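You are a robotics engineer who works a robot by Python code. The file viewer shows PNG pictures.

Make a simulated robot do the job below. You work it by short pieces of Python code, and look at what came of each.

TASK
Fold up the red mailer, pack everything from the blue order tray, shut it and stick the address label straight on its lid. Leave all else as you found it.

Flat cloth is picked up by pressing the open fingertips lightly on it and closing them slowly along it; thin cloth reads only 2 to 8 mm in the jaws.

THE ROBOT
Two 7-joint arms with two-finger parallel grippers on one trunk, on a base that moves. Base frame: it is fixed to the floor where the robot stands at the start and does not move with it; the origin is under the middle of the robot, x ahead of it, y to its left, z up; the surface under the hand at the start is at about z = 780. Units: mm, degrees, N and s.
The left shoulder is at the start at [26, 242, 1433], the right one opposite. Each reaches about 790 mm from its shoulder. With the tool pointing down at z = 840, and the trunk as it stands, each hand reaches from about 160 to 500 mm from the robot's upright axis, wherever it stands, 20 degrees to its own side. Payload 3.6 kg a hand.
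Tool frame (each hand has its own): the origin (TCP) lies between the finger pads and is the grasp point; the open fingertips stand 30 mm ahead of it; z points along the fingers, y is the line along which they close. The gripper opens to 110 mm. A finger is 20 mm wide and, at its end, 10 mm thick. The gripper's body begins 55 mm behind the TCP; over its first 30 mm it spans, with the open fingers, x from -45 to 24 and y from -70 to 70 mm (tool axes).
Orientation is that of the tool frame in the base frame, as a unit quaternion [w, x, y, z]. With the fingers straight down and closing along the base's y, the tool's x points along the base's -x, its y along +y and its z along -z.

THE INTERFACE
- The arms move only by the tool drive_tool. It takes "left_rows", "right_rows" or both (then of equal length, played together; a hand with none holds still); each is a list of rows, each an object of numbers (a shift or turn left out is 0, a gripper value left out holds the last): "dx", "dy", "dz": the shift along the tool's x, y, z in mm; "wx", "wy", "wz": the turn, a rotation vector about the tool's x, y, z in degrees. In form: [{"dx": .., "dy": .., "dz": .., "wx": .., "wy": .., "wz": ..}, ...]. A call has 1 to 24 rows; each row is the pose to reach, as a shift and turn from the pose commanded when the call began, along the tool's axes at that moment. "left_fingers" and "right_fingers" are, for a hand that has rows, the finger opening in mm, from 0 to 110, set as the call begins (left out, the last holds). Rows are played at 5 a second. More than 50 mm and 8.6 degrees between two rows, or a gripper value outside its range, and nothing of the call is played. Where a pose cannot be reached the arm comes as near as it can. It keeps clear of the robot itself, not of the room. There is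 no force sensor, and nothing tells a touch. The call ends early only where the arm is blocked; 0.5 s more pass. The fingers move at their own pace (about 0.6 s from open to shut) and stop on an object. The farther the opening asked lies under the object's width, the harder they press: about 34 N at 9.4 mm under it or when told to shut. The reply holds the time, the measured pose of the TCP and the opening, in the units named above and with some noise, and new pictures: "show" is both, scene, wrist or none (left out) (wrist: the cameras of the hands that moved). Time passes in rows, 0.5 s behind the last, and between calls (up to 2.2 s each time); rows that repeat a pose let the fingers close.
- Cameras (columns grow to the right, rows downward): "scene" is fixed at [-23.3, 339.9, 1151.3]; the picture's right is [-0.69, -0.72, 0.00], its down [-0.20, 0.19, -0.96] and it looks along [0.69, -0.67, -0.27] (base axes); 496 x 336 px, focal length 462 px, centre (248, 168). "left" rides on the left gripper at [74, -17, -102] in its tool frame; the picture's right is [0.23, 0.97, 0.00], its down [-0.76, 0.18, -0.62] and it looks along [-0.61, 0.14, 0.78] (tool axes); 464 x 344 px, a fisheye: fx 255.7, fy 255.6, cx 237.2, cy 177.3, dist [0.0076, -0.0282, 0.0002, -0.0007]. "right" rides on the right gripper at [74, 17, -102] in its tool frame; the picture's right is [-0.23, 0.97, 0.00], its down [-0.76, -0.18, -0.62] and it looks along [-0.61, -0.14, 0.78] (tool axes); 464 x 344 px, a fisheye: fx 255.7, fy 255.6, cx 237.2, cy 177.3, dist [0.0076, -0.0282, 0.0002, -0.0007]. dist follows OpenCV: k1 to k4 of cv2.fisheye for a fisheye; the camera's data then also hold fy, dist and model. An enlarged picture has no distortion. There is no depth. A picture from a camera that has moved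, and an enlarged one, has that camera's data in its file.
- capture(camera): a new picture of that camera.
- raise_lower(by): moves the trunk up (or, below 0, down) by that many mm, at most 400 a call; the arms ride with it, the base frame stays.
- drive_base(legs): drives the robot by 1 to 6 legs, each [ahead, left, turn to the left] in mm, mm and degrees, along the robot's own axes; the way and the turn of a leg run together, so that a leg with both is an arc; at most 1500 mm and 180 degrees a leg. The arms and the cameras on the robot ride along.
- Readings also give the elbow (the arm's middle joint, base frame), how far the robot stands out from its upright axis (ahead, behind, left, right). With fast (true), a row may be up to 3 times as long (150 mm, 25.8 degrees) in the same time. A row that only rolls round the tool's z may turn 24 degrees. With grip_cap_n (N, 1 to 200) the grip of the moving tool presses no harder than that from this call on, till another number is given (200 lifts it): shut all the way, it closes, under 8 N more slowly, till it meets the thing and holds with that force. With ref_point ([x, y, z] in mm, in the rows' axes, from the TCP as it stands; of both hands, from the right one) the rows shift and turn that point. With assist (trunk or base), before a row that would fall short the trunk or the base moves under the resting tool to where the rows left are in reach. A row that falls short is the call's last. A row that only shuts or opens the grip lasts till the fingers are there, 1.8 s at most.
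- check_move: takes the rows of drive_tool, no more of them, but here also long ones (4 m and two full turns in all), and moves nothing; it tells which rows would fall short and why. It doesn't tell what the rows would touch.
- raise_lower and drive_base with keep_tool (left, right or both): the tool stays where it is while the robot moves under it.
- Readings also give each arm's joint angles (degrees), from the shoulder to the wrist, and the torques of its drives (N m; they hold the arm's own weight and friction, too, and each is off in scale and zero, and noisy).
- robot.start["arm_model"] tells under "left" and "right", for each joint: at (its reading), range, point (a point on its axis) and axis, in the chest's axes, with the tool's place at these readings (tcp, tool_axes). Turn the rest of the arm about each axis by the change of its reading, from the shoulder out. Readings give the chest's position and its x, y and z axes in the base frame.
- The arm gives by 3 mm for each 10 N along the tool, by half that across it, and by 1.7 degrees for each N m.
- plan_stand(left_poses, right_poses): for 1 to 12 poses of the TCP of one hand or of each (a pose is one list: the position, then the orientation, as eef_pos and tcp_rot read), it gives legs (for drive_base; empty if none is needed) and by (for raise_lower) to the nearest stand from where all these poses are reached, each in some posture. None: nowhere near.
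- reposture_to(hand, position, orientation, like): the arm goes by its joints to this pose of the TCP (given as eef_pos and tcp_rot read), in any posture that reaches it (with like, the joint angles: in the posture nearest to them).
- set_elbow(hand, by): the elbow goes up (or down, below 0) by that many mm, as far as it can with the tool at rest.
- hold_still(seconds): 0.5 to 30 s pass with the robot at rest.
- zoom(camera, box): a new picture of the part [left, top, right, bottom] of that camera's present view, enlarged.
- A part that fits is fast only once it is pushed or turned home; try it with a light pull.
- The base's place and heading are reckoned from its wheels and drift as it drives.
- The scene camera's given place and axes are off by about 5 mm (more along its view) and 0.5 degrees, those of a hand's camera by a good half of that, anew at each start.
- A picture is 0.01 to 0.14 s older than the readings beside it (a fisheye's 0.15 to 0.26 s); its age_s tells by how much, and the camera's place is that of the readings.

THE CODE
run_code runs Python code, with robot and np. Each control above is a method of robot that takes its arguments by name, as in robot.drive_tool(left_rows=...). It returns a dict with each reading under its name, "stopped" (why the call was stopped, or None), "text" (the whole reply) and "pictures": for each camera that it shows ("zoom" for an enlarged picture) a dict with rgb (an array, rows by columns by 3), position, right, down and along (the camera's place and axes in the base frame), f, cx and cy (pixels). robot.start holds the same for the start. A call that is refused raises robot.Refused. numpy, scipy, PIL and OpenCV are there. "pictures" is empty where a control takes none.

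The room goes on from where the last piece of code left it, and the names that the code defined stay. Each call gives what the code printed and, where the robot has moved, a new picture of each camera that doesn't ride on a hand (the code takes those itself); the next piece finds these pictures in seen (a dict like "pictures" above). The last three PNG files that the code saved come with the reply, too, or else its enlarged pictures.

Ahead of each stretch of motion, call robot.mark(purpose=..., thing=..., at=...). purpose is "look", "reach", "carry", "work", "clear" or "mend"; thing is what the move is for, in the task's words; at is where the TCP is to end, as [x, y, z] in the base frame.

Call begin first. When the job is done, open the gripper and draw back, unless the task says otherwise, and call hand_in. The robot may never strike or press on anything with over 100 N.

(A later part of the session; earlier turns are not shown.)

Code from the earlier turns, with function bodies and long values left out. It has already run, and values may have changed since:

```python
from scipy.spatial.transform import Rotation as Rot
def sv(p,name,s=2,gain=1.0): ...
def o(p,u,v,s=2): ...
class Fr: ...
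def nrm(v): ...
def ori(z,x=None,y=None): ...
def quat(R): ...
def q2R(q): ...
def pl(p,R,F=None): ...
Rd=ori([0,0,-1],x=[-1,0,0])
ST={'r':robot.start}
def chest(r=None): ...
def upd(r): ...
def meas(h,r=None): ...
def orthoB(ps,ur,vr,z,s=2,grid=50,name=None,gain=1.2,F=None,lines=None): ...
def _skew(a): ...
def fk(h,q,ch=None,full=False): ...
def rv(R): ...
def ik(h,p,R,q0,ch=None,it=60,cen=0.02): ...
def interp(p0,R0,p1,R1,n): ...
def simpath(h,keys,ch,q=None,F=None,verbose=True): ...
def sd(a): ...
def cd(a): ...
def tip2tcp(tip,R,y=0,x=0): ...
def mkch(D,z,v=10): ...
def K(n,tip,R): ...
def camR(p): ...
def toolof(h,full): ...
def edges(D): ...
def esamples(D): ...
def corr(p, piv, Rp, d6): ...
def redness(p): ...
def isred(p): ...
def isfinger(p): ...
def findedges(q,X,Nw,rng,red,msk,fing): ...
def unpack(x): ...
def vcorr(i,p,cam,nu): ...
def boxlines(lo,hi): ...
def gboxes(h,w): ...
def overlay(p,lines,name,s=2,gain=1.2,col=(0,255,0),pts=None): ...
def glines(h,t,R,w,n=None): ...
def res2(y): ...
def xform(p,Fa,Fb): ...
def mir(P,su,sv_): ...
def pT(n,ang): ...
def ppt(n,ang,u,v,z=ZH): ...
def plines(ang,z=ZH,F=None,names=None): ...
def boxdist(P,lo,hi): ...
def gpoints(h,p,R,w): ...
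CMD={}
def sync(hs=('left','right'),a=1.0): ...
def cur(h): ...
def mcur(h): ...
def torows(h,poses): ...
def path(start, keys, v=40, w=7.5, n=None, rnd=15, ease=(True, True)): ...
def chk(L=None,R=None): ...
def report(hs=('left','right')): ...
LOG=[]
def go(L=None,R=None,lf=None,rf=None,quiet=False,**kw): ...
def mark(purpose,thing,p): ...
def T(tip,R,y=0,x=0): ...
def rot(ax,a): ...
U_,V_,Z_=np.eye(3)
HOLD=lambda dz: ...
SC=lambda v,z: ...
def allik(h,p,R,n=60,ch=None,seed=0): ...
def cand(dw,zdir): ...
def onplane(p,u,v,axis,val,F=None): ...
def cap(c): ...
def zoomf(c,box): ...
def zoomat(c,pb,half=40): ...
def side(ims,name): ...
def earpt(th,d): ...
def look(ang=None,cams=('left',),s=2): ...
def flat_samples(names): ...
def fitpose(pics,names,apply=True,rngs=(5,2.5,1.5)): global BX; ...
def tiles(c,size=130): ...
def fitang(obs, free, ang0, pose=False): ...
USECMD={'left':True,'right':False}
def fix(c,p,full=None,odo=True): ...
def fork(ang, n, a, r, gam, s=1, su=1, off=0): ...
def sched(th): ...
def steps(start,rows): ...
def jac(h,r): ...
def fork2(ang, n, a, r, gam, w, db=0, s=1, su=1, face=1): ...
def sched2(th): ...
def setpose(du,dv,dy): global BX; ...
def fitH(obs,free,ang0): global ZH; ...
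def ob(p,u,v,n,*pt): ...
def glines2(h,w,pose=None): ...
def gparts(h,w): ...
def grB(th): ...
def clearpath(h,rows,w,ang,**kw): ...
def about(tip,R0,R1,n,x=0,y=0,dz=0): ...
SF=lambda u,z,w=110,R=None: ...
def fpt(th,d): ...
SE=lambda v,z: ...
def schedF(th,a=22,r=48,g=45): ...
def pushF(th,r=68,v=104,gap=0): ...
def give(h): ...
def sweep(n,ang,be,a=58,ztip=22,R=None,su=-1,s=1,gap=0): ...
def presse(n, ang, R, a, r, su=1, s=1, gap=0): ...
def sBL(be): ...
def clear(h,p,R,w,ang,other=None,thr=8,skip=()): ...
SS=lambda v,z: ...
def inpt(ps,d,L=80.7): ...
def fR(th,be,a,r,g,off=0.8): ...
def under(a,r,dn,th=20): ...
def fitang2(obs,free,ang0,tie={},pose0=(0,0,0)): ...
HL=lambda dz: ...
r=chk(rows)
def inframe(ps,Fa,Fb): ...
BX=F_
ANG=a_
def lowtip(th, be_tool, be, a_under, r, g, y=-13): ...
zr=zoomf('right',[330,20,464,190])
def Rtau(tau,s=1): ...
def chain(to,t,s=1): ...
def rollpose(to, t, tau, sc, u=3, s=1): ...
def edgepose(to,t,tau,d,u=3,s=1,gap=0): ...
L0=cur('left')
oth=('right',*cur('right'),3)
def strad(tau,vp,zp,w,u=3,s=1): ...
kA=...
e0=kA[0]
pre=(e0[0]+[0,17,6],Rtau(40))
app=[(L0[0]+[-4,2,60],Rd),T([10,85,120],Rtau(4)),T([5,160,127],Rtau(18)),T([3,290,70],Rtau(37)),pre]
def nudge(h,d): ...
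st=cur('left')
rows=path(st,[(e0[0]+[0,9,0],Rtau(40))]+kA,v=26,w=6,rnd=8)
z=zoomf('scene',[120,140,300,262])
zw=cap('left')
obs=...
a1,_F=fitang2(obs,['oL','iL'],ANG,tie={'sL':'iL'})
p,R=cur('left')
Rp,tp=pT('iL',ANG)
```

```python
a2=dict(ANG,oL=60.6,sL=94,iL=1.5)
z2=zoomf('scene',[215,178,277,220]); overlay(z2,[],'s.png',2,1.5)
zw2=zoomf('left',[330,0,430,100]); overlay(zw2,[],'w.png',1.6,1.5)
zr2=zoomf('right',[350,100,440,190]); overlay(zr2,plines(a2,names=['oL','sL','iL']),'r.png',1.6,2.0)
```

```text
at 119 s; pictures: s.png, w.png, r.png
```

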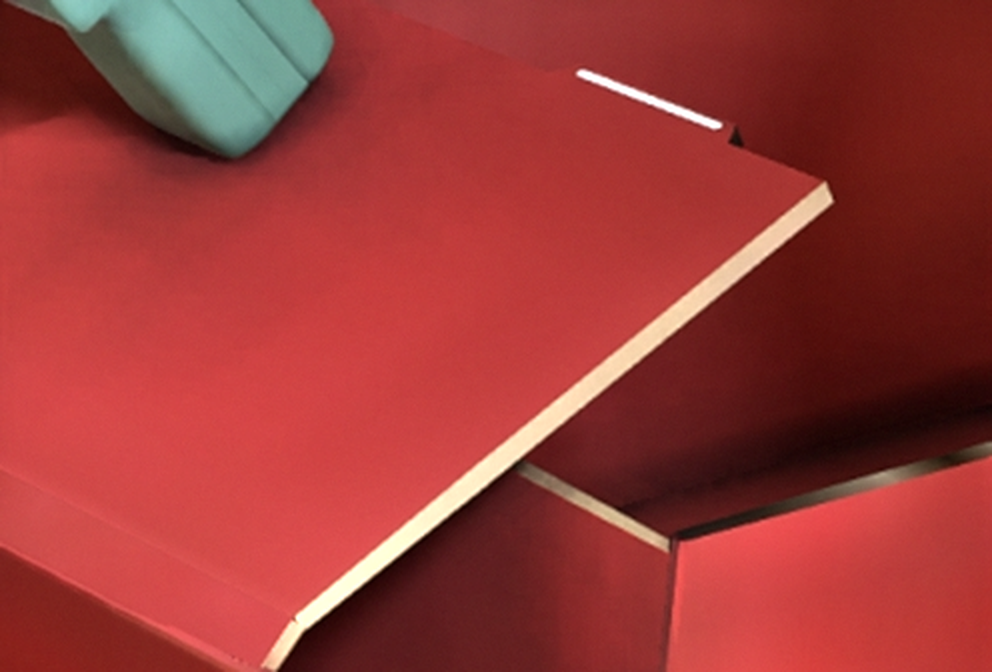

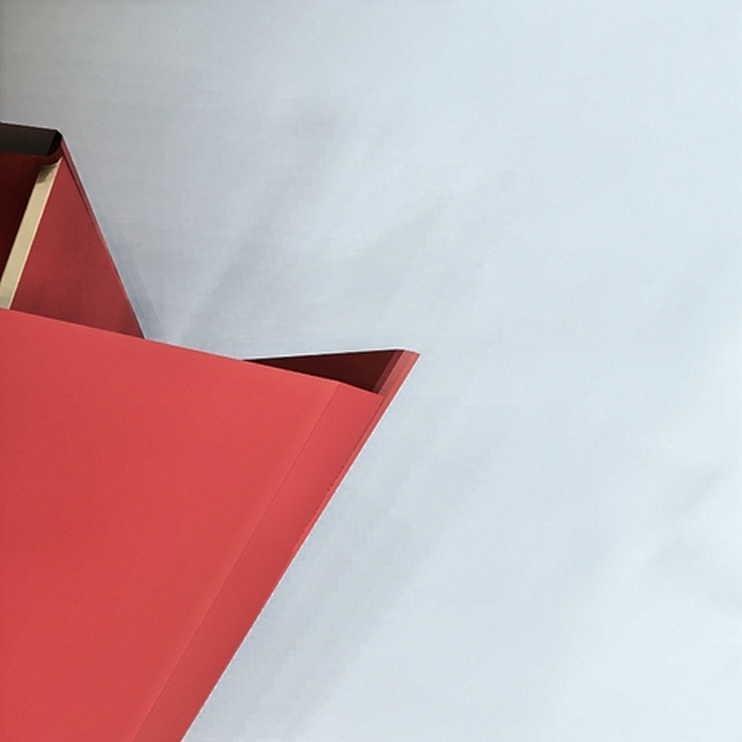

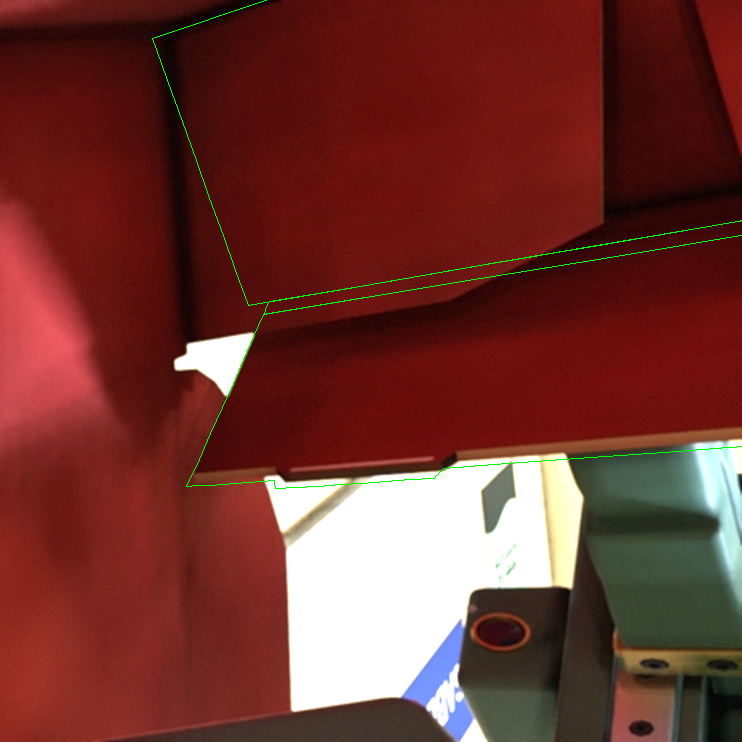

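```python
obs=[ob(z,621,444,'oL',-86.7,213.2,1.5),ob(z,346,302,'oL',86.7,213.2,1.5),ob(z2,825,183,'iL',-78.4,300,0.1),ob(z2,297,620,'iL',-81.4,219.8,0.1),ob(z,728,624,'oL',-86.7,128.6,0.5),
 ob(zw2,408*1.25,352*1.25,'oL',-86.7,213.2,1.5),ob(zw2,338*1.25,381*1.25,'iL',-81.4,219.8,0.1),ob(zr2,193*1.25,477*1.25,'iL',78.4,300,1.5),(zw,346/1.6,73/1.6,'iL',(-44.5,303,0.5)),(zw,309/1.6,280/1.6,'iL',(44.5,303,0.5))]
a1,_F=fitang2(obs,['oL','sL','iL'],a2)
print(fitang(obs,['oL','sL','iL'],a1))
for FF,aa in ((_F,a1),):
    p,R=inframe(cur('left'),BX,FF); Rp,tp=pT('iL',aa)
    for y in (-8.5,0,8.5): print(y,(Rp.T@(p+R@np.array([0,y,29.3])-tp)-[0,219.8,0]).round(1))
```

```text
{'oL': 59.9, 'sL': 91.3, 'iL': 5.0, 'du': -0.6, 'dv': -0.6, 'dyaw': 0.2} res [0.5 1.5 0.5 0.2 1.9 0.8 0.8 2.1 0.9 0.8]
{'oL': 60.5, 'sL': 97.9, 'iL': -1.9} res [0.6 2.3 0.9 0.4 1.4 1.  2.  2.2 1.5 0.7]
[60.5 97.9 -1.9]
-8.5 [ 3.9 68.6 -6. ]
0 [ 4.  60.4 -3.7]
8.5 [ 4.  52.2 -1.3]
at 119 s; pictures: none, as the robot has not moved
```

```python
ANG.update(oL=60,sL=84,iL=12.5)
def ch3(to,ts,ti,s=1):
    S='L' if s>0 else 'R'; return {'o'+S:to,'s'+S:ts,'i'+S:ti}
def tippose(an,tau,sc,w,u=3,s=1,dn=0):
    # inner finger's pad corner over sc on the inner wall, finger just touching it
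    S='L' if s>0 else 'R'; R=Rtau(tau,s); Rp,tp=pT('i'+S,an); nn=Rp@Z_
    p=Rp@np.array([u,s*(219.8+sc),0.1])+tp; o_=p.copy(); p=p-R@np.array([0,-s*w/2,30])
    G=[(0,-s*w/2,30),(0,-s*(w/2+7),30),(0,-s*(w/2+10),27)]+([(0,s*7,30),(0,s*10,27)] if w==0 else [])
    d=((np.array(G)@R.T+p-o_)@nn).max()
    return (p-nn*(d-dn),R)
st=cur('left'); print(st[0],tippose(ANG,40,61,0)[0])
k0=[tippose(ch3(61,84,13),24,61,0),tippose(ch3(63,85,13),6,61,0)]
k1=[tippose(ch3(75,82,12),2,61,40),tippose(ch3(87,80,10),0,61,78),tippose(ch3(88,88,12),0,61,78),tippose(ch3(88.5,90,20),0,61,78)]
for kk in k0+k1: print(kk[0].round(1))
rows0=path(st,k0,v=20,w=7.5,rnd=6,ease=(True,False)); print(len(rows0),steps(st,rows0))
mark('work','left side wall of the red mailer',k1[-1][0])
ok=go(L=rows0,quiet=True)
mid=lambda a,b,t: (a[0]+t*(b[0]-a[0]),a[1]@Rot.from_rotvec(t*rv(a[1].T@b[1])).as_matrix())
rows1=[mid(k0[-1],k1[1],0.35),mid(k0[-1],k1[1],0.7),k1[1],mid(k1[1],k1[2],0.7),mid(k1[2],k1[3],0.5),k1[3]]
if ok: ok=go(L=rows1,lf=78)
ANG.update(ch3(88.5,90,20))
look(ANG,('left','right'))
z=zoomf('scene',[160,150,300,245]); overlay(z,plines(ANG),'s.png',2,1.3)
```

```text
[  3.  130.2 129.4] [  3.  130.3 129.1]
[  3.  120.5 131.1]
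[  3.  107.8 132.9]
[  3.  106.1 129.2]
[  3.  104.8 122.4]
[  3.  103.4 109.4]
[  3.  104.9  98.2]
6 (np.float64(4.773179836540193), np.float64(6.732673346436382))
t 121.9 ["left joints allow a turn about the tool's z of: [300.0, -60.0]"]
left tcp [  2.5 105.9  96.4] err [-0.5  1.  -1.8] rot [ 0.1 -0.1 -0.1] w 78.5 q [63, 30, -77, 110, 100, -117, 116] elb [-87. 382. 276.] tau [12.95, 0.15, 5.47, 2.35, -0.12, -0.18, -0.01]
right tcp [  55.1 -157.    63.1] err [-0.1  0.9  0.9] rot [0.5 0.5 0.1] w 2.2 q [8, 39, -27, 109, 70, -36, -18] elb [-314. -414.  180.] tau [7.54, 5.17, 4.1, 5.3, -0.15, 0.29, 0.0]
at 122 s; pictures: scene, w.png, s.png
```

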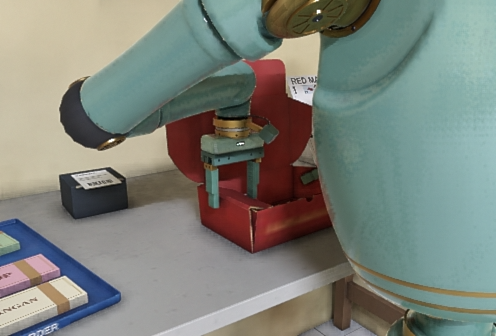

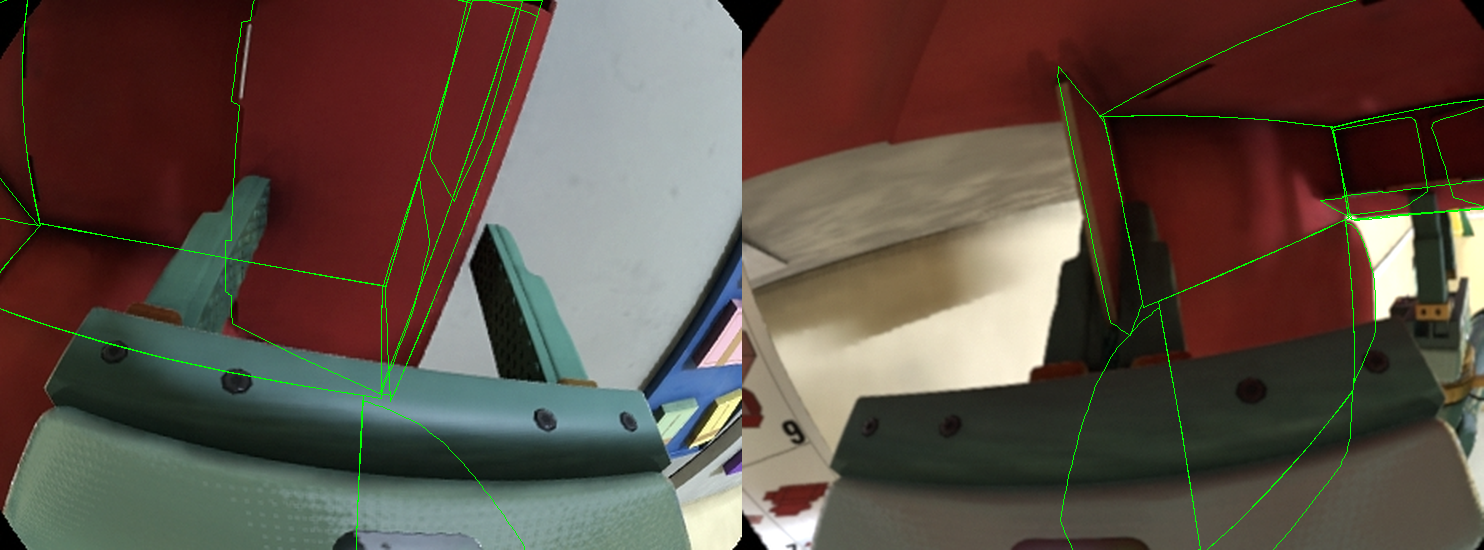

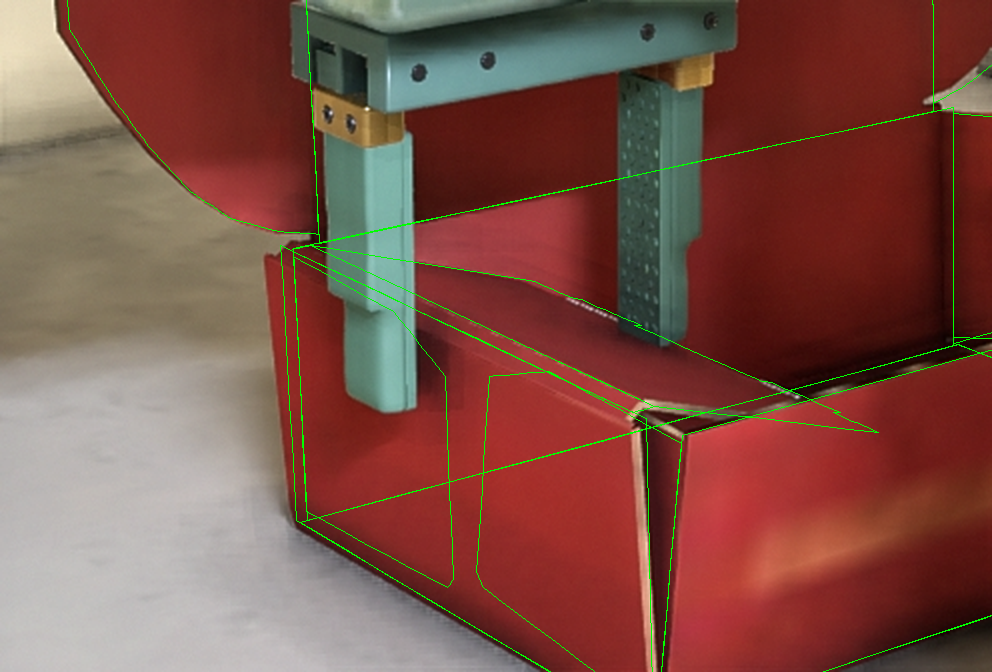

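```python
rows=[T([3,v,z_],Rd) for v,z_ in ((104.5,60),(106.5,48),(112,37),(119,29),(123.5,25),(125.3,24),(125.3,24))]
for r_ in rows[-1:]: print(clear('left',*r_,12,dict(ANG,**ch3(90,90,90)),thr=8,skip=('oL','iL','sL','eFL','eBL')))
mark('work','left inner wall of the red mailer',rows[-1][0])
ok=go(L=rows,lf=0,grip_cap_n=9)
print(ST['r']['text'])
ANG.update(ch3(90,90,90))
look(ANG,('left','right'))
z=zoomf('scene',[160,160,300,255]); overlay(z,plines(ANG),'s.png',2,1.3)
```

```text
{}
t 123.7 ["left joints allow a turn about the tool's z of: [280.0, -60.0]"]
left tcp [  2.6 127.5  52.9] err [-0.4  2.2 -1.1] rot [ 0.2 -0.2  0.1] w 52.9 q [56, 32, -75, 107, 91, -112, 108] elb [-112.  393.  253.] tau [12.36, 1.18, 4.73, 3.84, 0.04, -0.33, 0.02]
right tcp [  54.7 -157.    63.1] err [-0.5  0.9  0.9] rot [ 0.7  0.3 -0.1] w 2.2 q [8, 39, -27, 109, 69, -36, -18] elb [-318. -413.  181.] tau [7.48, 5.34, 4.81, 5.6, -0.25, 0.57, -0.05]
time: 123.7
left_eef_pos: [593.0, -192.9, 833.9]
left_tcp_rot: [0.002, 0.066, 0.998, 0.002]
left_grip_width: 52.9
left_joint angles: [55.7, 31.7, -75.0, 107.0, 90.9, -112.0, 108.1]
left_joint torques: [12.36, 1.18, 4.73, 3.84, 0.04, -0.33, 0.02]
left_elbow: [515.5, 85.4, 1034.0]
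right_eef_pos: [606.5, -481.8, 844.1]
right_tcp_rot: [0.482, -0.264, 0.816, 0.179]
right_grip_width: 2.2
right_joint angles: [7.9, 38.9, -27.2, 108.7, 69.2, -36.0, -17.8]
right_joint torques: [7.48, 5.34, 4.81, 5.6, -0.25, 0.57, -0.05]
right_elbow: [203.2, -686.0, 962.1]
left joints allow a turn about the tool's z of: [280.0, -60.0]
trunk travel left (down, up): [-327.0, 436.0]
robot x, y, heading: [177.6, -247.6, -9.1]
stands out: [488.0, 319.0, 448.0, 505.0]
chest position: [223.5, -254.7, 1215.3]
chest axes: [[0.98, -0.1555, -0.1241], [0.1567, 0.9876, 0.0], [0.1226, -0.0195, 0.9923]]
at 125 s; pictures: scene, w.png, s.png
```

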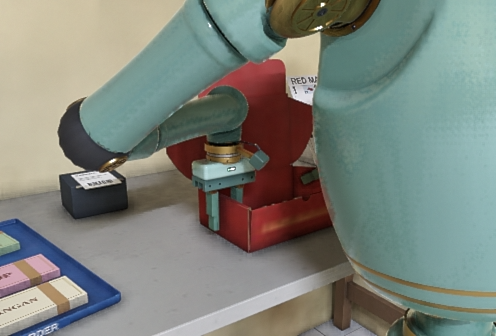

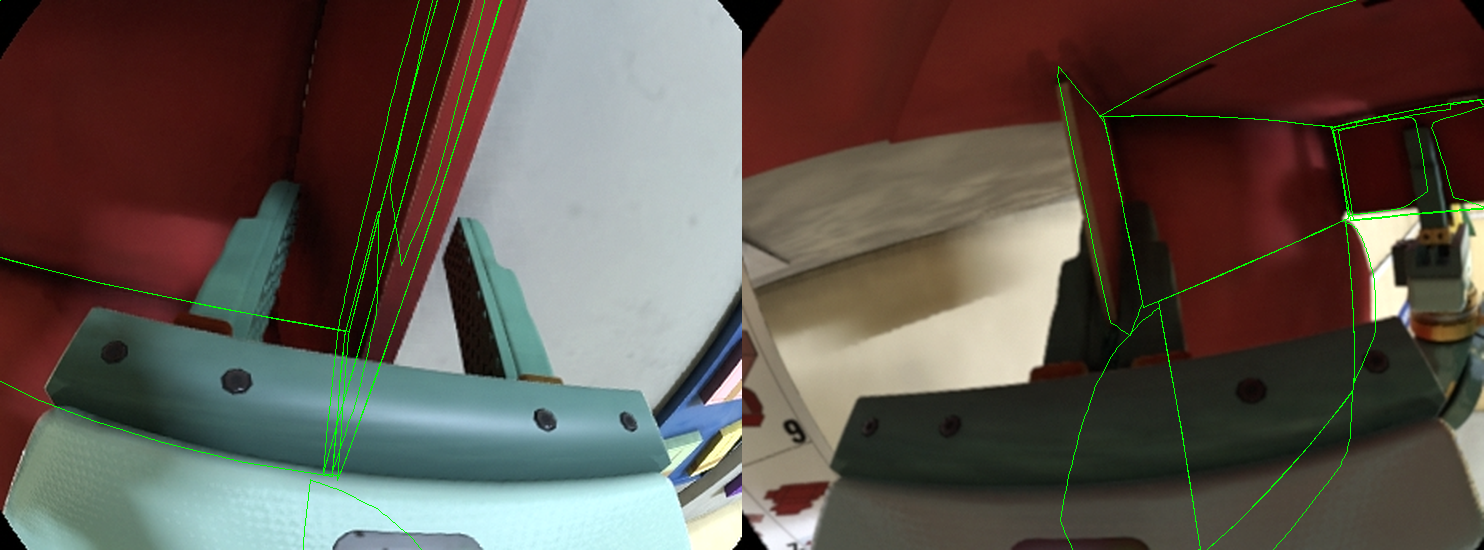

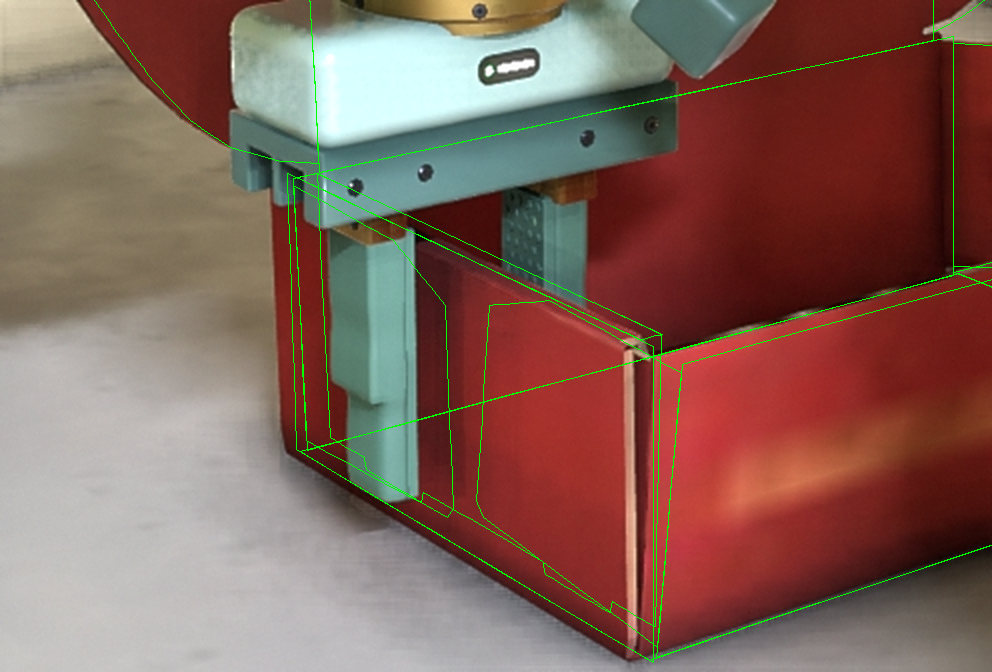

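```python
r=upd(robot.capture(camera='left')); report()
zw=zoomf('left',[140,0,340,200]); overlay(zw,[],'w.png',2,2.0)
zr=zoomf('right',[360,60,464,164]); overlay(zr,plines(ANG,names=['floor','B']),'r.png',2,2.2)
z2=zoomf('scene',[228,196,272,226]); overlay(z2,[],'s.png',2,1.5)
```

```text
Traceback (most recent call last):
  File "code113", line 1, in <module>
    r=upd(robot.capture(camera='left')); report()
                                         ~~~~~~^^
  File "code23", line 120, in report
    p,R=mcur(h); pc,Rc=cur(h)
        ~~~~^^^
  File "code23", line 76, in mcur
    def mcur(h): p,R=meas(h); return BX.l(p),BX.R.T@R
                     ~~~~^^^
  File "code12", line 7, in meas
    r=r or ST['r']; return np.array(r[h+'_eef_pos'],float),q2R(r[h+'_tcp_rot'])
                                    ~^^^^^^^^^^^^^^
KeyError: 'left_eef_pos'
at 126 s; pictures: none, as the robot has not moved
```

```python
print(r['text']); ST['r']=LOG[-1]
zw=zoomf('left',[140,0,340,200]); overlay(zw,[],'w.png',2,2.0)
zr=zoomf('right',[360,60,464,164]); overlay(zr,plines(ANG,names=['floor','B']),'r.png',2,2.2)
z2=zoomf('scene',[228,196,272,226]); overlay(z2,[],'s.png',2,1.5)
```

```text
taken
at 126 s; pictures: w.png, r.png, s.png
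```

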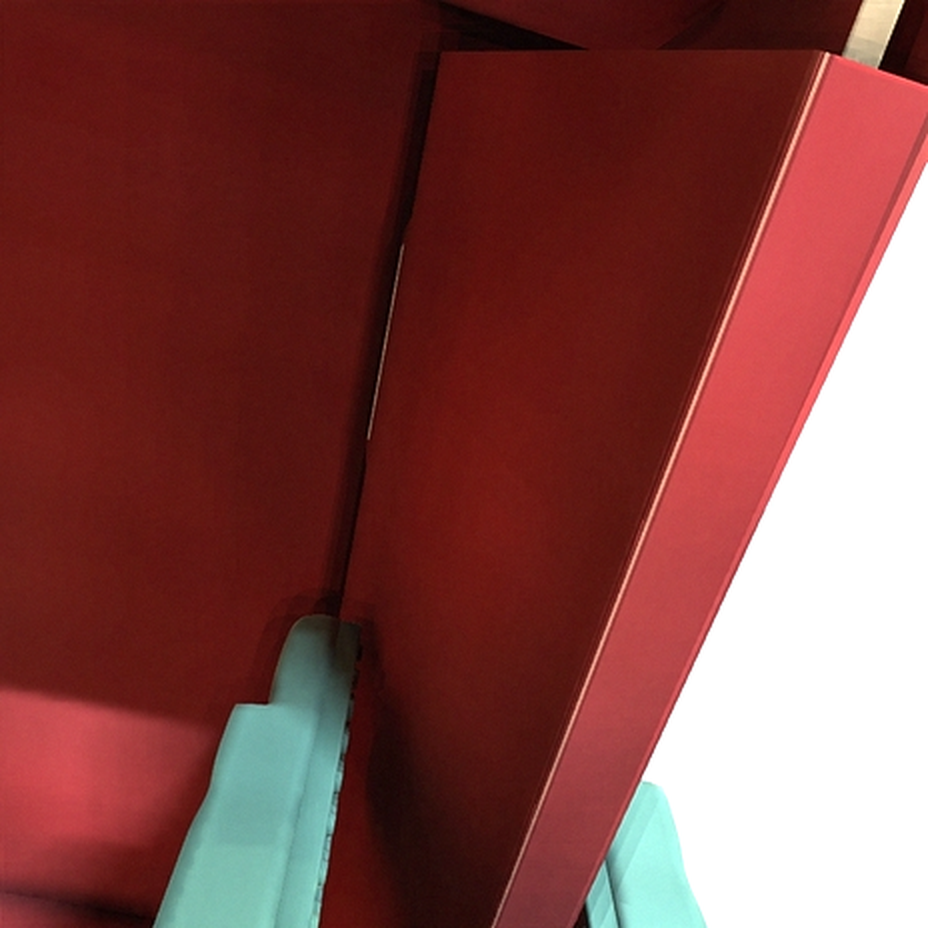

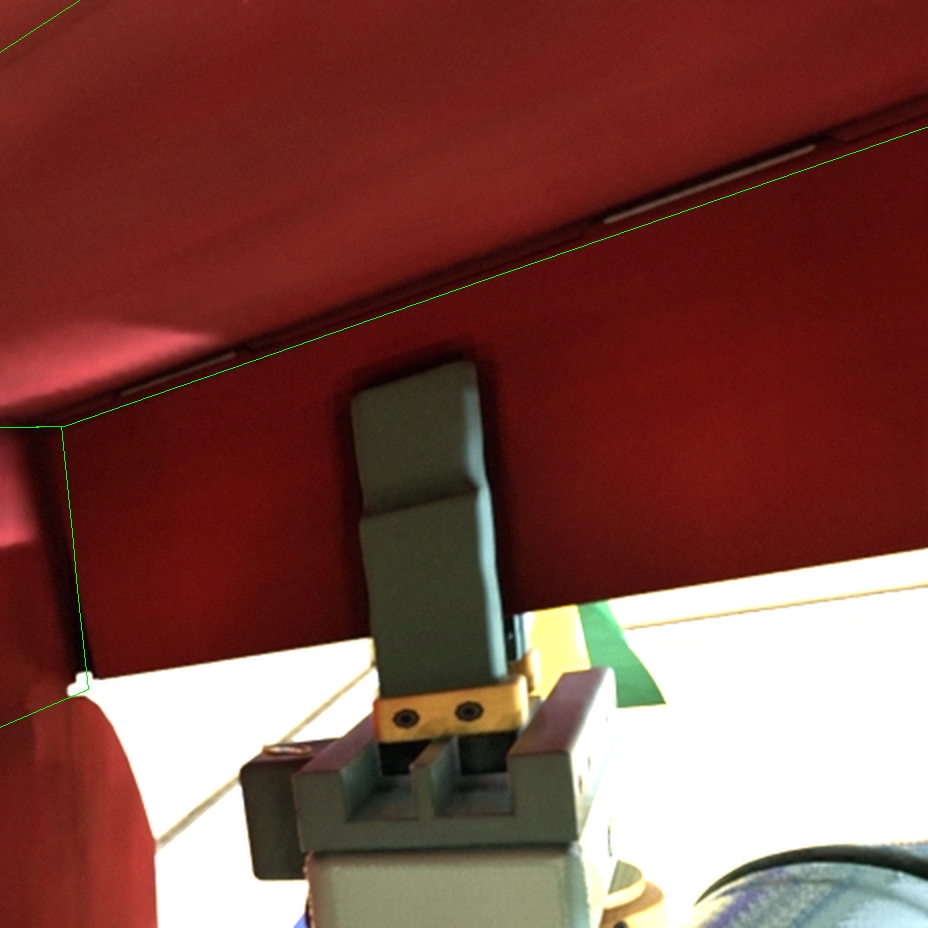

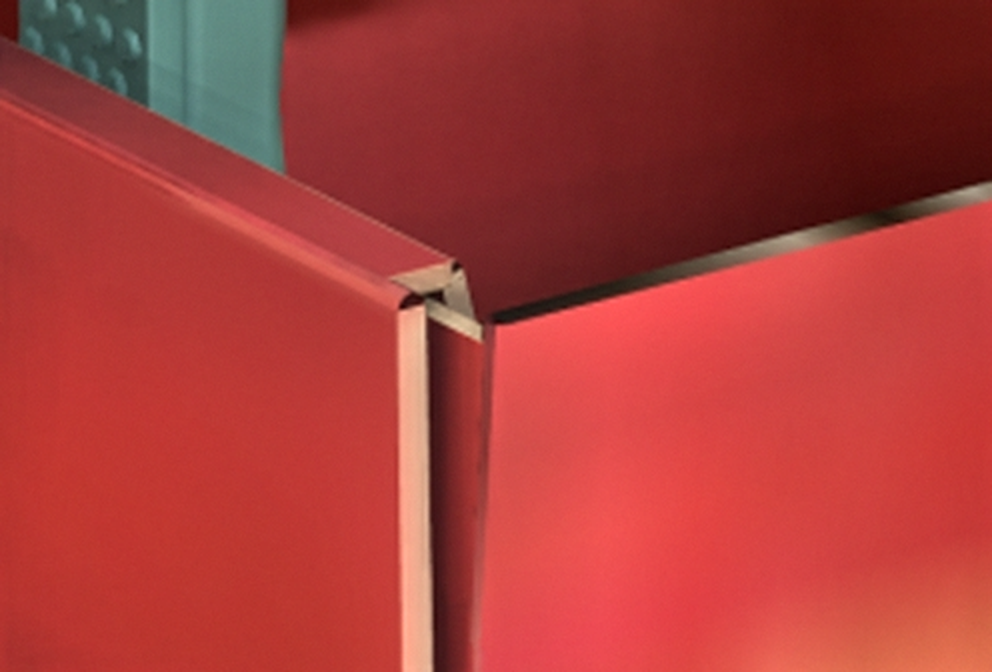

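```python
rows=[T([3,126,z_],Rd) for z_ in (23,22,21,21,21)]
ok=go(L=rows,lf=0,grip_cap_n=28)
print([l for l in ST['r']['text'].split('\n') if 'click' in l.lower() or 'hear' in l.lower() or 'sound' in l.lower()])
zw=zoomf('left',[140,0,340,200]); overlay(zw,[],'w.png',2,2.0)
zr=zoomf('right',[360,60,464,164]); overlay(zr,plines(ANG,names=['floor','B']),'r.png',2,2.2)
z2=zoomf('scene',[180,175,300,256]); overlay(z2,plines(ANG,names=['floor','B','F','oL']),'s.png',2,1.3)
```

```text
t 127.4 ["left joints allow a turn about the tool's z of: [280.0, -60.0]"]
left tcp [  4.3 129.7  52.9] err [1.3 3.7 1.9] rot [ 0.  -0.3 -0.3] w 9.0 q [56, 32, -75, 107, 91, -112, 108] elb [-114.  394.  251.] tau [10.87, 0.35, 3.76, 2.49, 0.38, 0.71, 0.29]
right tcp [  54.7 -157.    63.1] err [-0.5  0.9  0.9] rot [ 0.6  0.3 -0.2] w 2.2 q [8, 39, -27, 109, 69, -36, -18] elb [-318. -413.  181.] tau [6.82, 5.28, 4.23, 6.39, -0.11, 0.37, -0.22]
[]
at 127 s; pictures: scene, w.png, r.png, s.png
```

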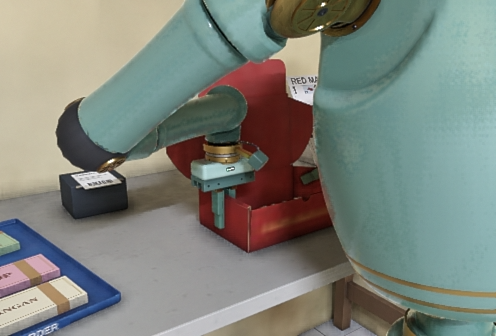

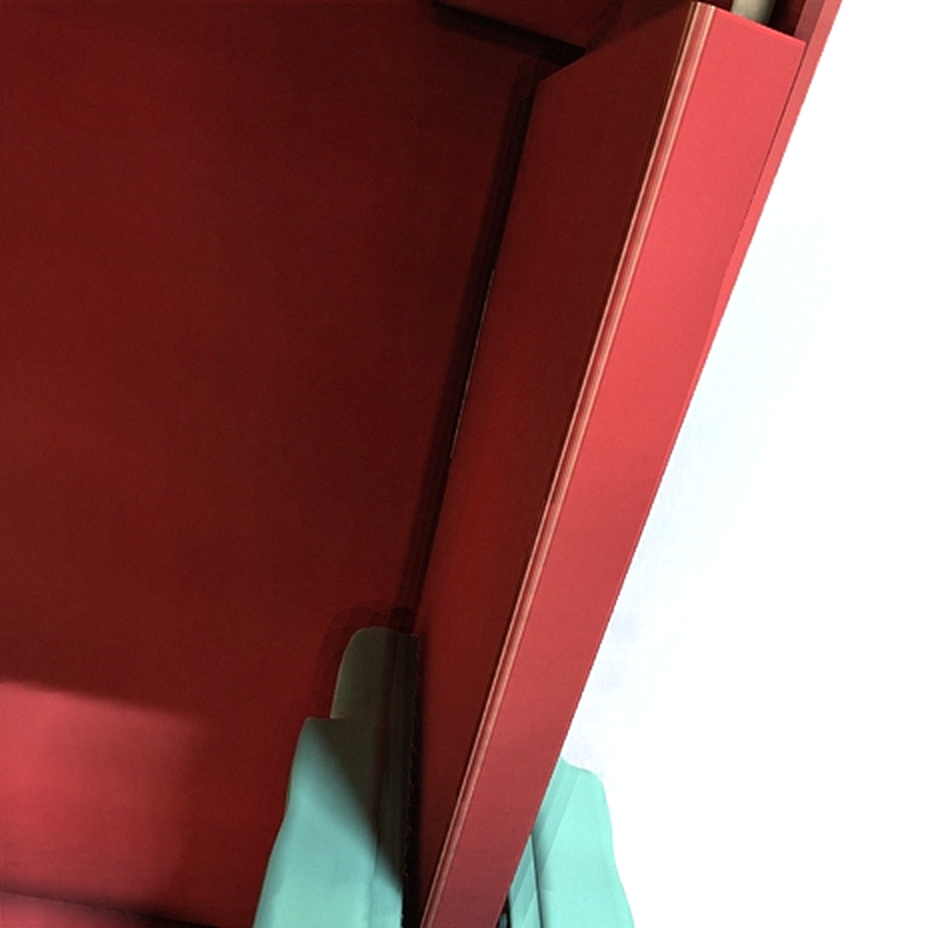

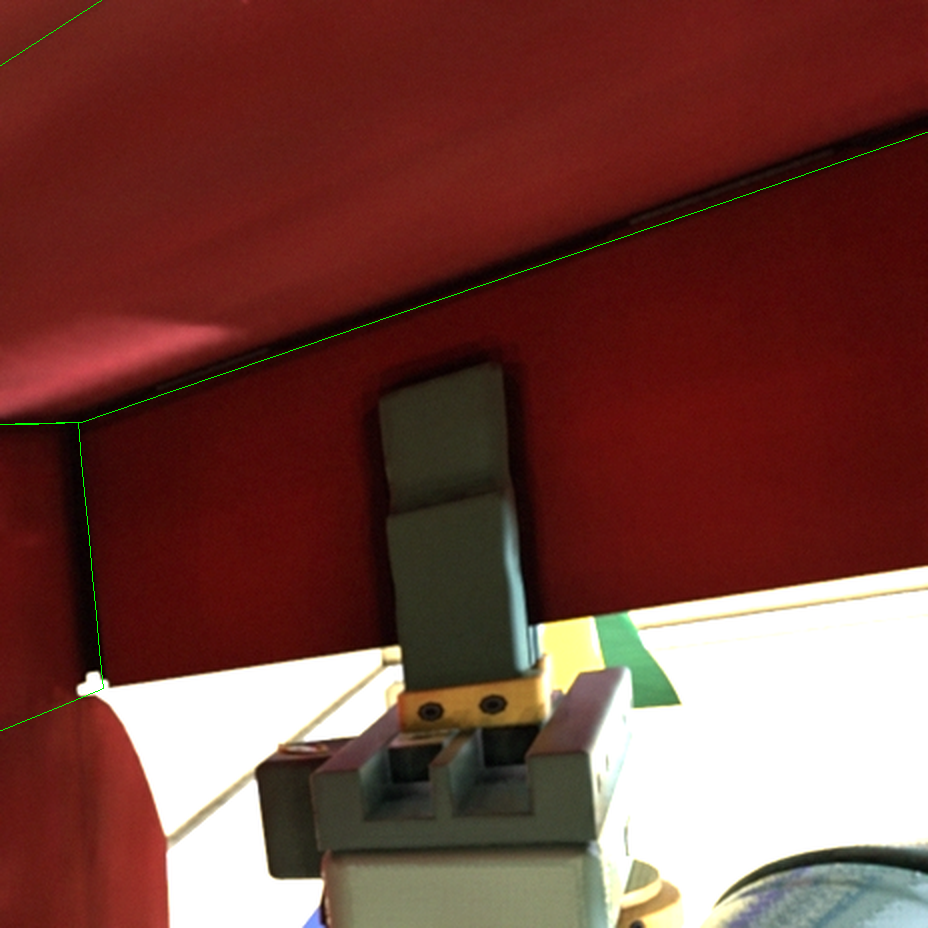

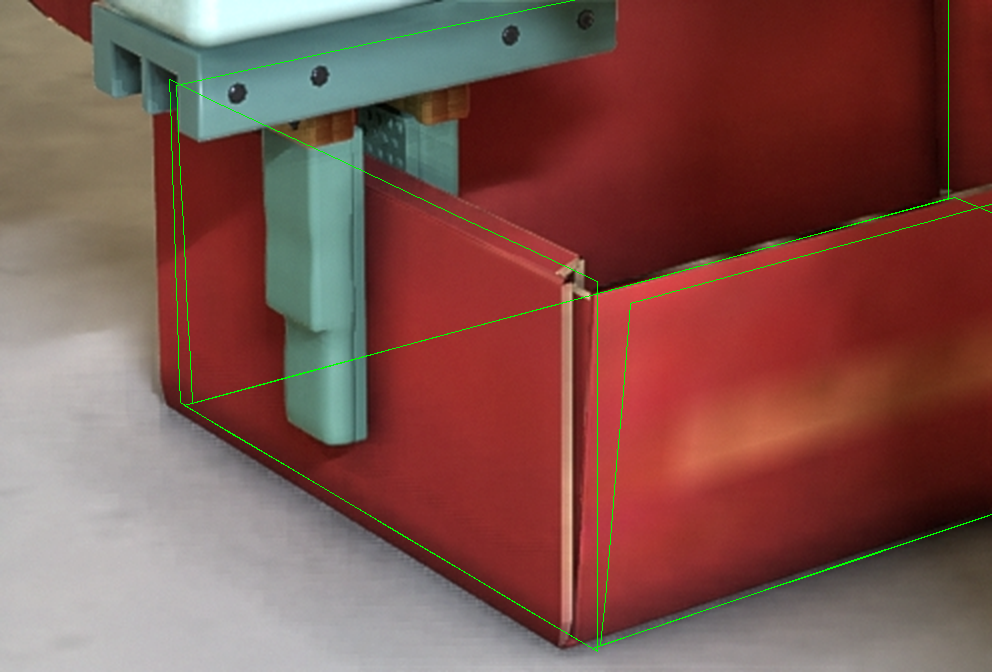

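```python
rows=[T([3,127,z_],Rd) for z_ in (18,14,10,6.5,5,5)]
ok=go(L=rows,lf=0,grip_cap_n=18)
print(ST['r']['text'][-700:]); print([k for k in ST['r'].keys()])
zw=zoomf('left',[140,0,340,200]); overlay(zw,[],'w.png',2,2.0)
zr=zoomf('right',[360,60,464,164]); overlay(zr,plines(ANG,names=['floor','B']),'r.png',2,2.6)
z2=zoomf('scene',[228,196,272,226]); overlay(z2,[],'s.png',2,1.5)
```

```text
t 128.8 ["left joints allow a turn about the tool's z of: [270.0, -60.0]"]
left tcp [  3.9 127.1  43.2] err [0.9 0.1 8.2] rot [ 0.3 -0.6 -0.3] w 9.3 q [55, 32, -75, 106, 89, -111, 106] elb [-115.  392.  244.] tau [4.35, 2.2, 0.08, -0.41, -0.16, 0.42, 0.12]
right tcp [  54.4 -157.4   62.7] err [-0.7  0.5  0.5] rot [ 0.6  0.2 -0.4] w 2.2 q [8, 39, -27, 109, 69, -36, -18] elb [-318. -412.  179.] tau [7.87, 5.2, 3.69, 6.31, 0.13, 0.27, -0.14]
6.0]
left_joint torques: [4.35, 2.2, 0.08, -0.41, -0.16, 0.42, 0.12]
left_elbow: [511.7, 84.6, 1025.1]
right_eef_pos: [606.2, -482.2, 843.7]
right_tcp_rot: [0.483, -0.263, 0.816, 0.177]
right_grip_width: 2.2
right_joint angles: [7.7, 38.7, -27.1, 108.6, 68.9, -35.7, -17.9]
right_joint torques: [7.87, 5.2, 3.69, 6.31, 0.13, 0.27, -0.14]
right_elbow: [203.0, -684.6, 959.6]
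left joints allow a turn about the tool's z of: [270.0, -60.0]
trunk travel left (down, up): [-327.0, 436.0]
robot x, y, heading: [177.7, -247.6, -9.1]
stands out: [488.0, 319.0, 447.0, 504.0]
chest position: [221.8, -256.2, 1213.9]
chest axes: [[0.9801, -0.1555, -0.1231], [0.1567, 0.9876, 0.0004], [0.1215, -0.0197, 0.9924]]
['stopped', 'text', 'time', 'left_eef_pos', 'left_tcp_rot', 'left_grip_width', 'left_joint angles', 'left_joint torques', 'left_elbow', 'right_eef_pos', 'right_tcp_rot', 'right_grip_width', 'right_joint angles', 'right_joint torques', 'right_elbow', "left joints allow a turn about the tool's z of", 'trunk travel left (down, up)', 'robot x, y, heading', 'stands out', 'chest position', 'chest axes', 'pictures']
at 129 s; pictures: scene, w.png, r.png, s.png
```

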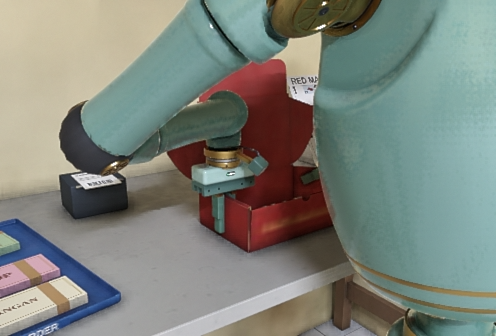

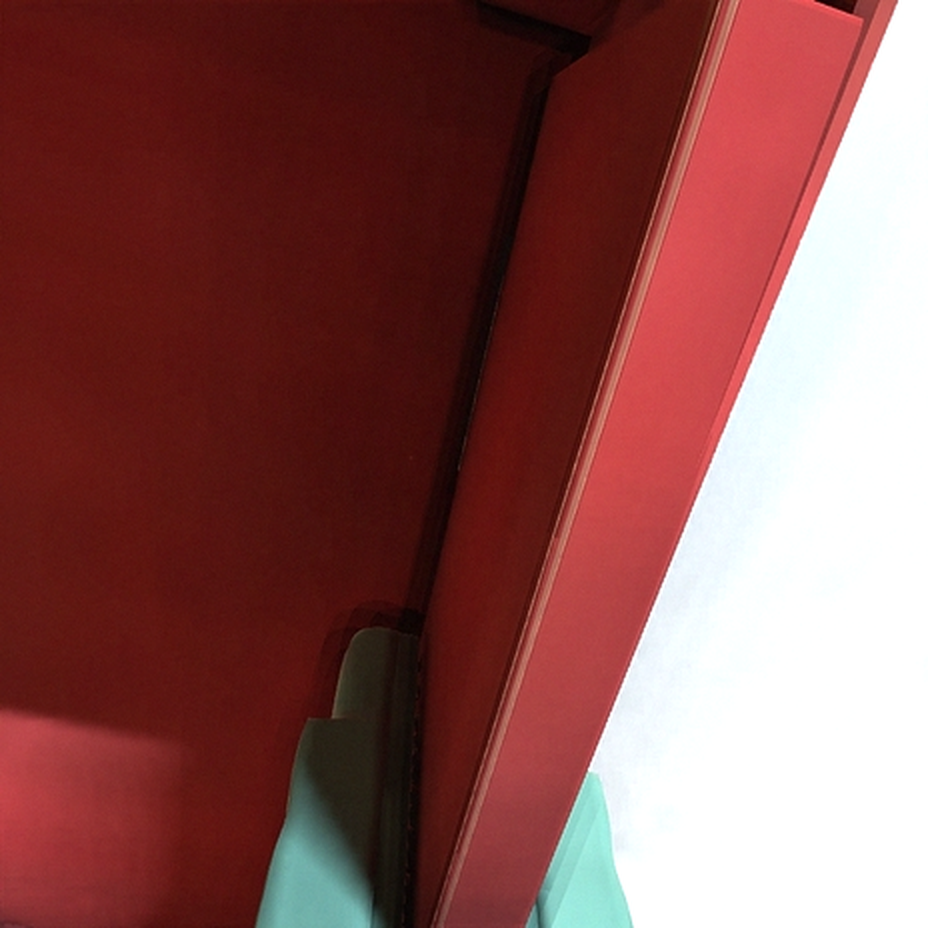

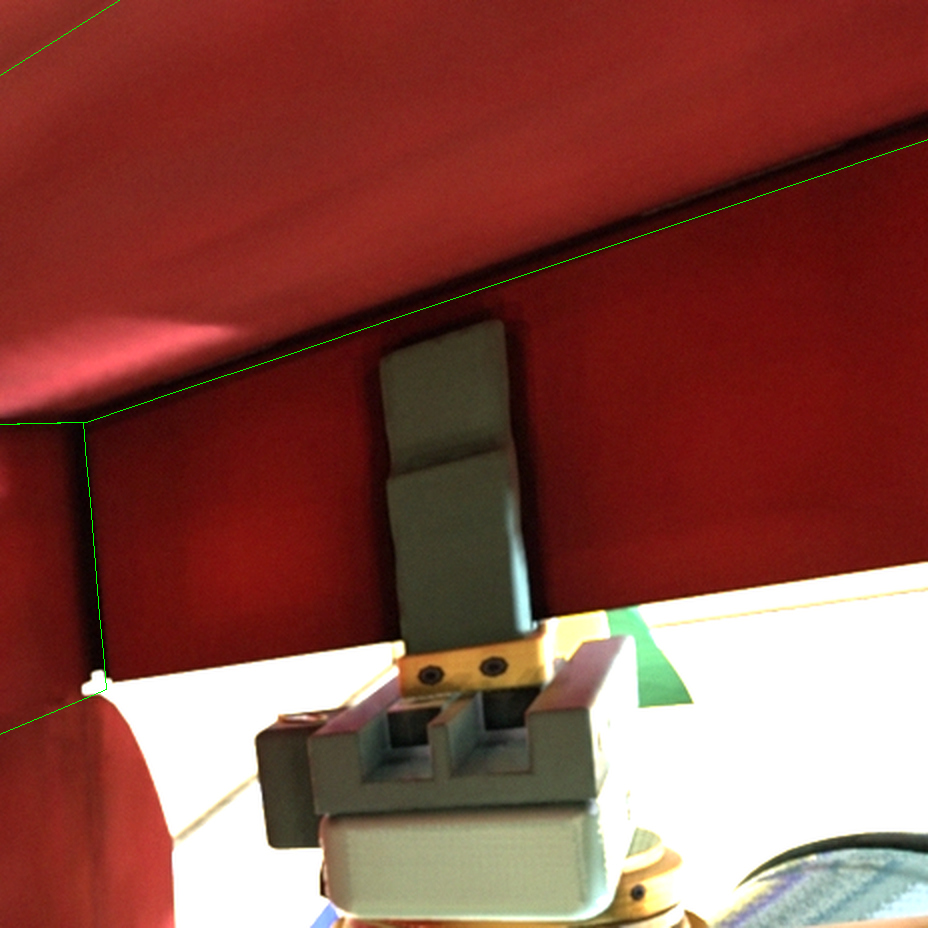

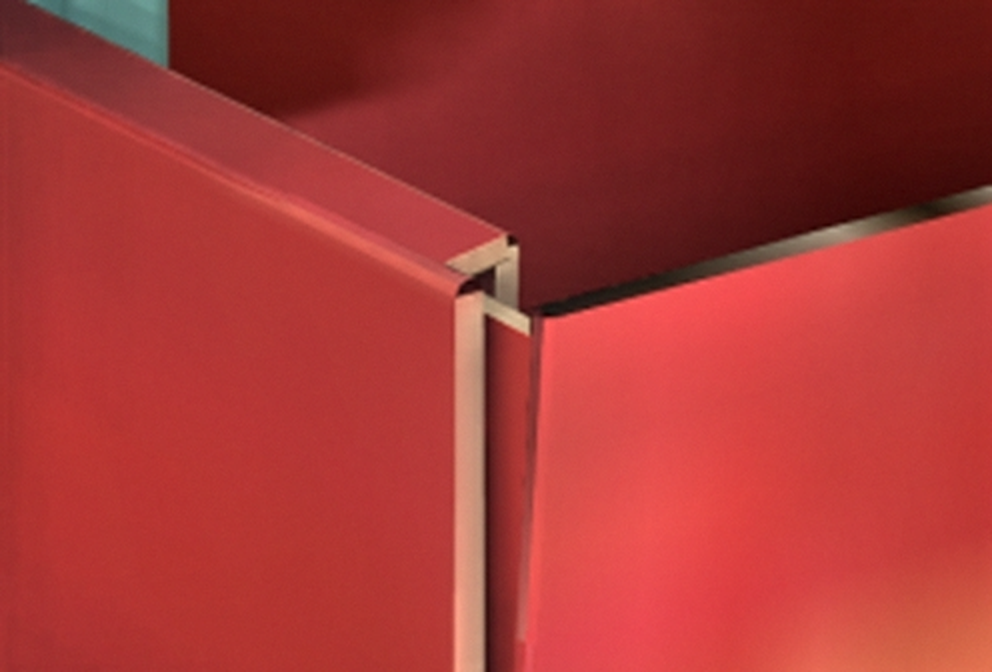

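```python
def Rpit(p): return rot(V_,-p)@Rd
print(Rpit(12).round(2))
def palm(p,zc,u=3,v=127):
    R=Rpit(p); c=R@np.array([21,0,-55.]); return (np.array([u,v,zc-c[2]]),R)
st=cur('left'); print(palm(0,90)[0])
rows=[palm(3,88),palm(7,85),palm(10.5,82),palm(12,79),palm(12,76),palm(12,74.5),palm(12,74.5)]
print([r_[0].round(1) for r_ in rows])
print(clear('left',*palm(12,86),9,dict(ANG,F=86),thr=12,skip=('oL','iL','sL','eFL','eBL')))
c=robot.check_move(left_rows=torows('left',rows)); print(c['text'])
ok=go(L=rows,lf=0,grip_cap_n=13)
zw=zoomf('left',[140,0,340,200]); overlay(zw,[],'w.png',2,2.0)
zr=zoomf('right',[360,60,464,164]); overlay(zr,plines(ANG,names=['floor','B']),'r.png',2,2.6)
z2=zoomf('scene',[210,185,276,230]); overlay(z2,[],'s.png',2,1.5)
```

```text
[[-1.   0.   0.2]
 [ 0.   1.   0. ]
 [-0.2  0.  -1. ]]
[  3. 127.  35.]
[array([  3. , 127. ,  34.2]), array([  3., 127.,  33.]), array([  3. , 127. ,  31.7]), array([  3. , 127. ,  29.6]), array([  3. , 127. ,  26.6]), array([  3. , 127. ,  25.1]), array([  3. , 127. ,  25.1])]
{('f+', 'floor'): 3.3, ('f-', 'floor'): 2.1, ('f+', 'table'): 5.1, ('f-', 'table'): 5.1}
every row is in reach
t 130.2 ["left joints allow a turn about the tool's z of: [290.0, -100.0]"]
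left tcp [  6.2 128.1  35.5] err [ 3.2  1.1 10.4] rot [ 0.1  0.4 -0.4] w 9.2 q [51, 33, -76, 111, 72, -106, 108] elb [-131.  400.  236.] tau [0.29, 1.87, -2.77, -0.51, 1.09, 0.37, -0.02]
right tcp [  54.5 -157.    62.8] err [-0.7  0.9  0.6] rot [ 0.6  0.4 -0.2] w 2.2 q [8, 39, -27, 109, 69, -36, -18] elb [-317. -414.  177.] tau [7.88, 5.86, 4.5, 5.52, -0.22, 0.34, -0.06]
at 130 s; pictures: scene, w.png, r.png, s.png
```

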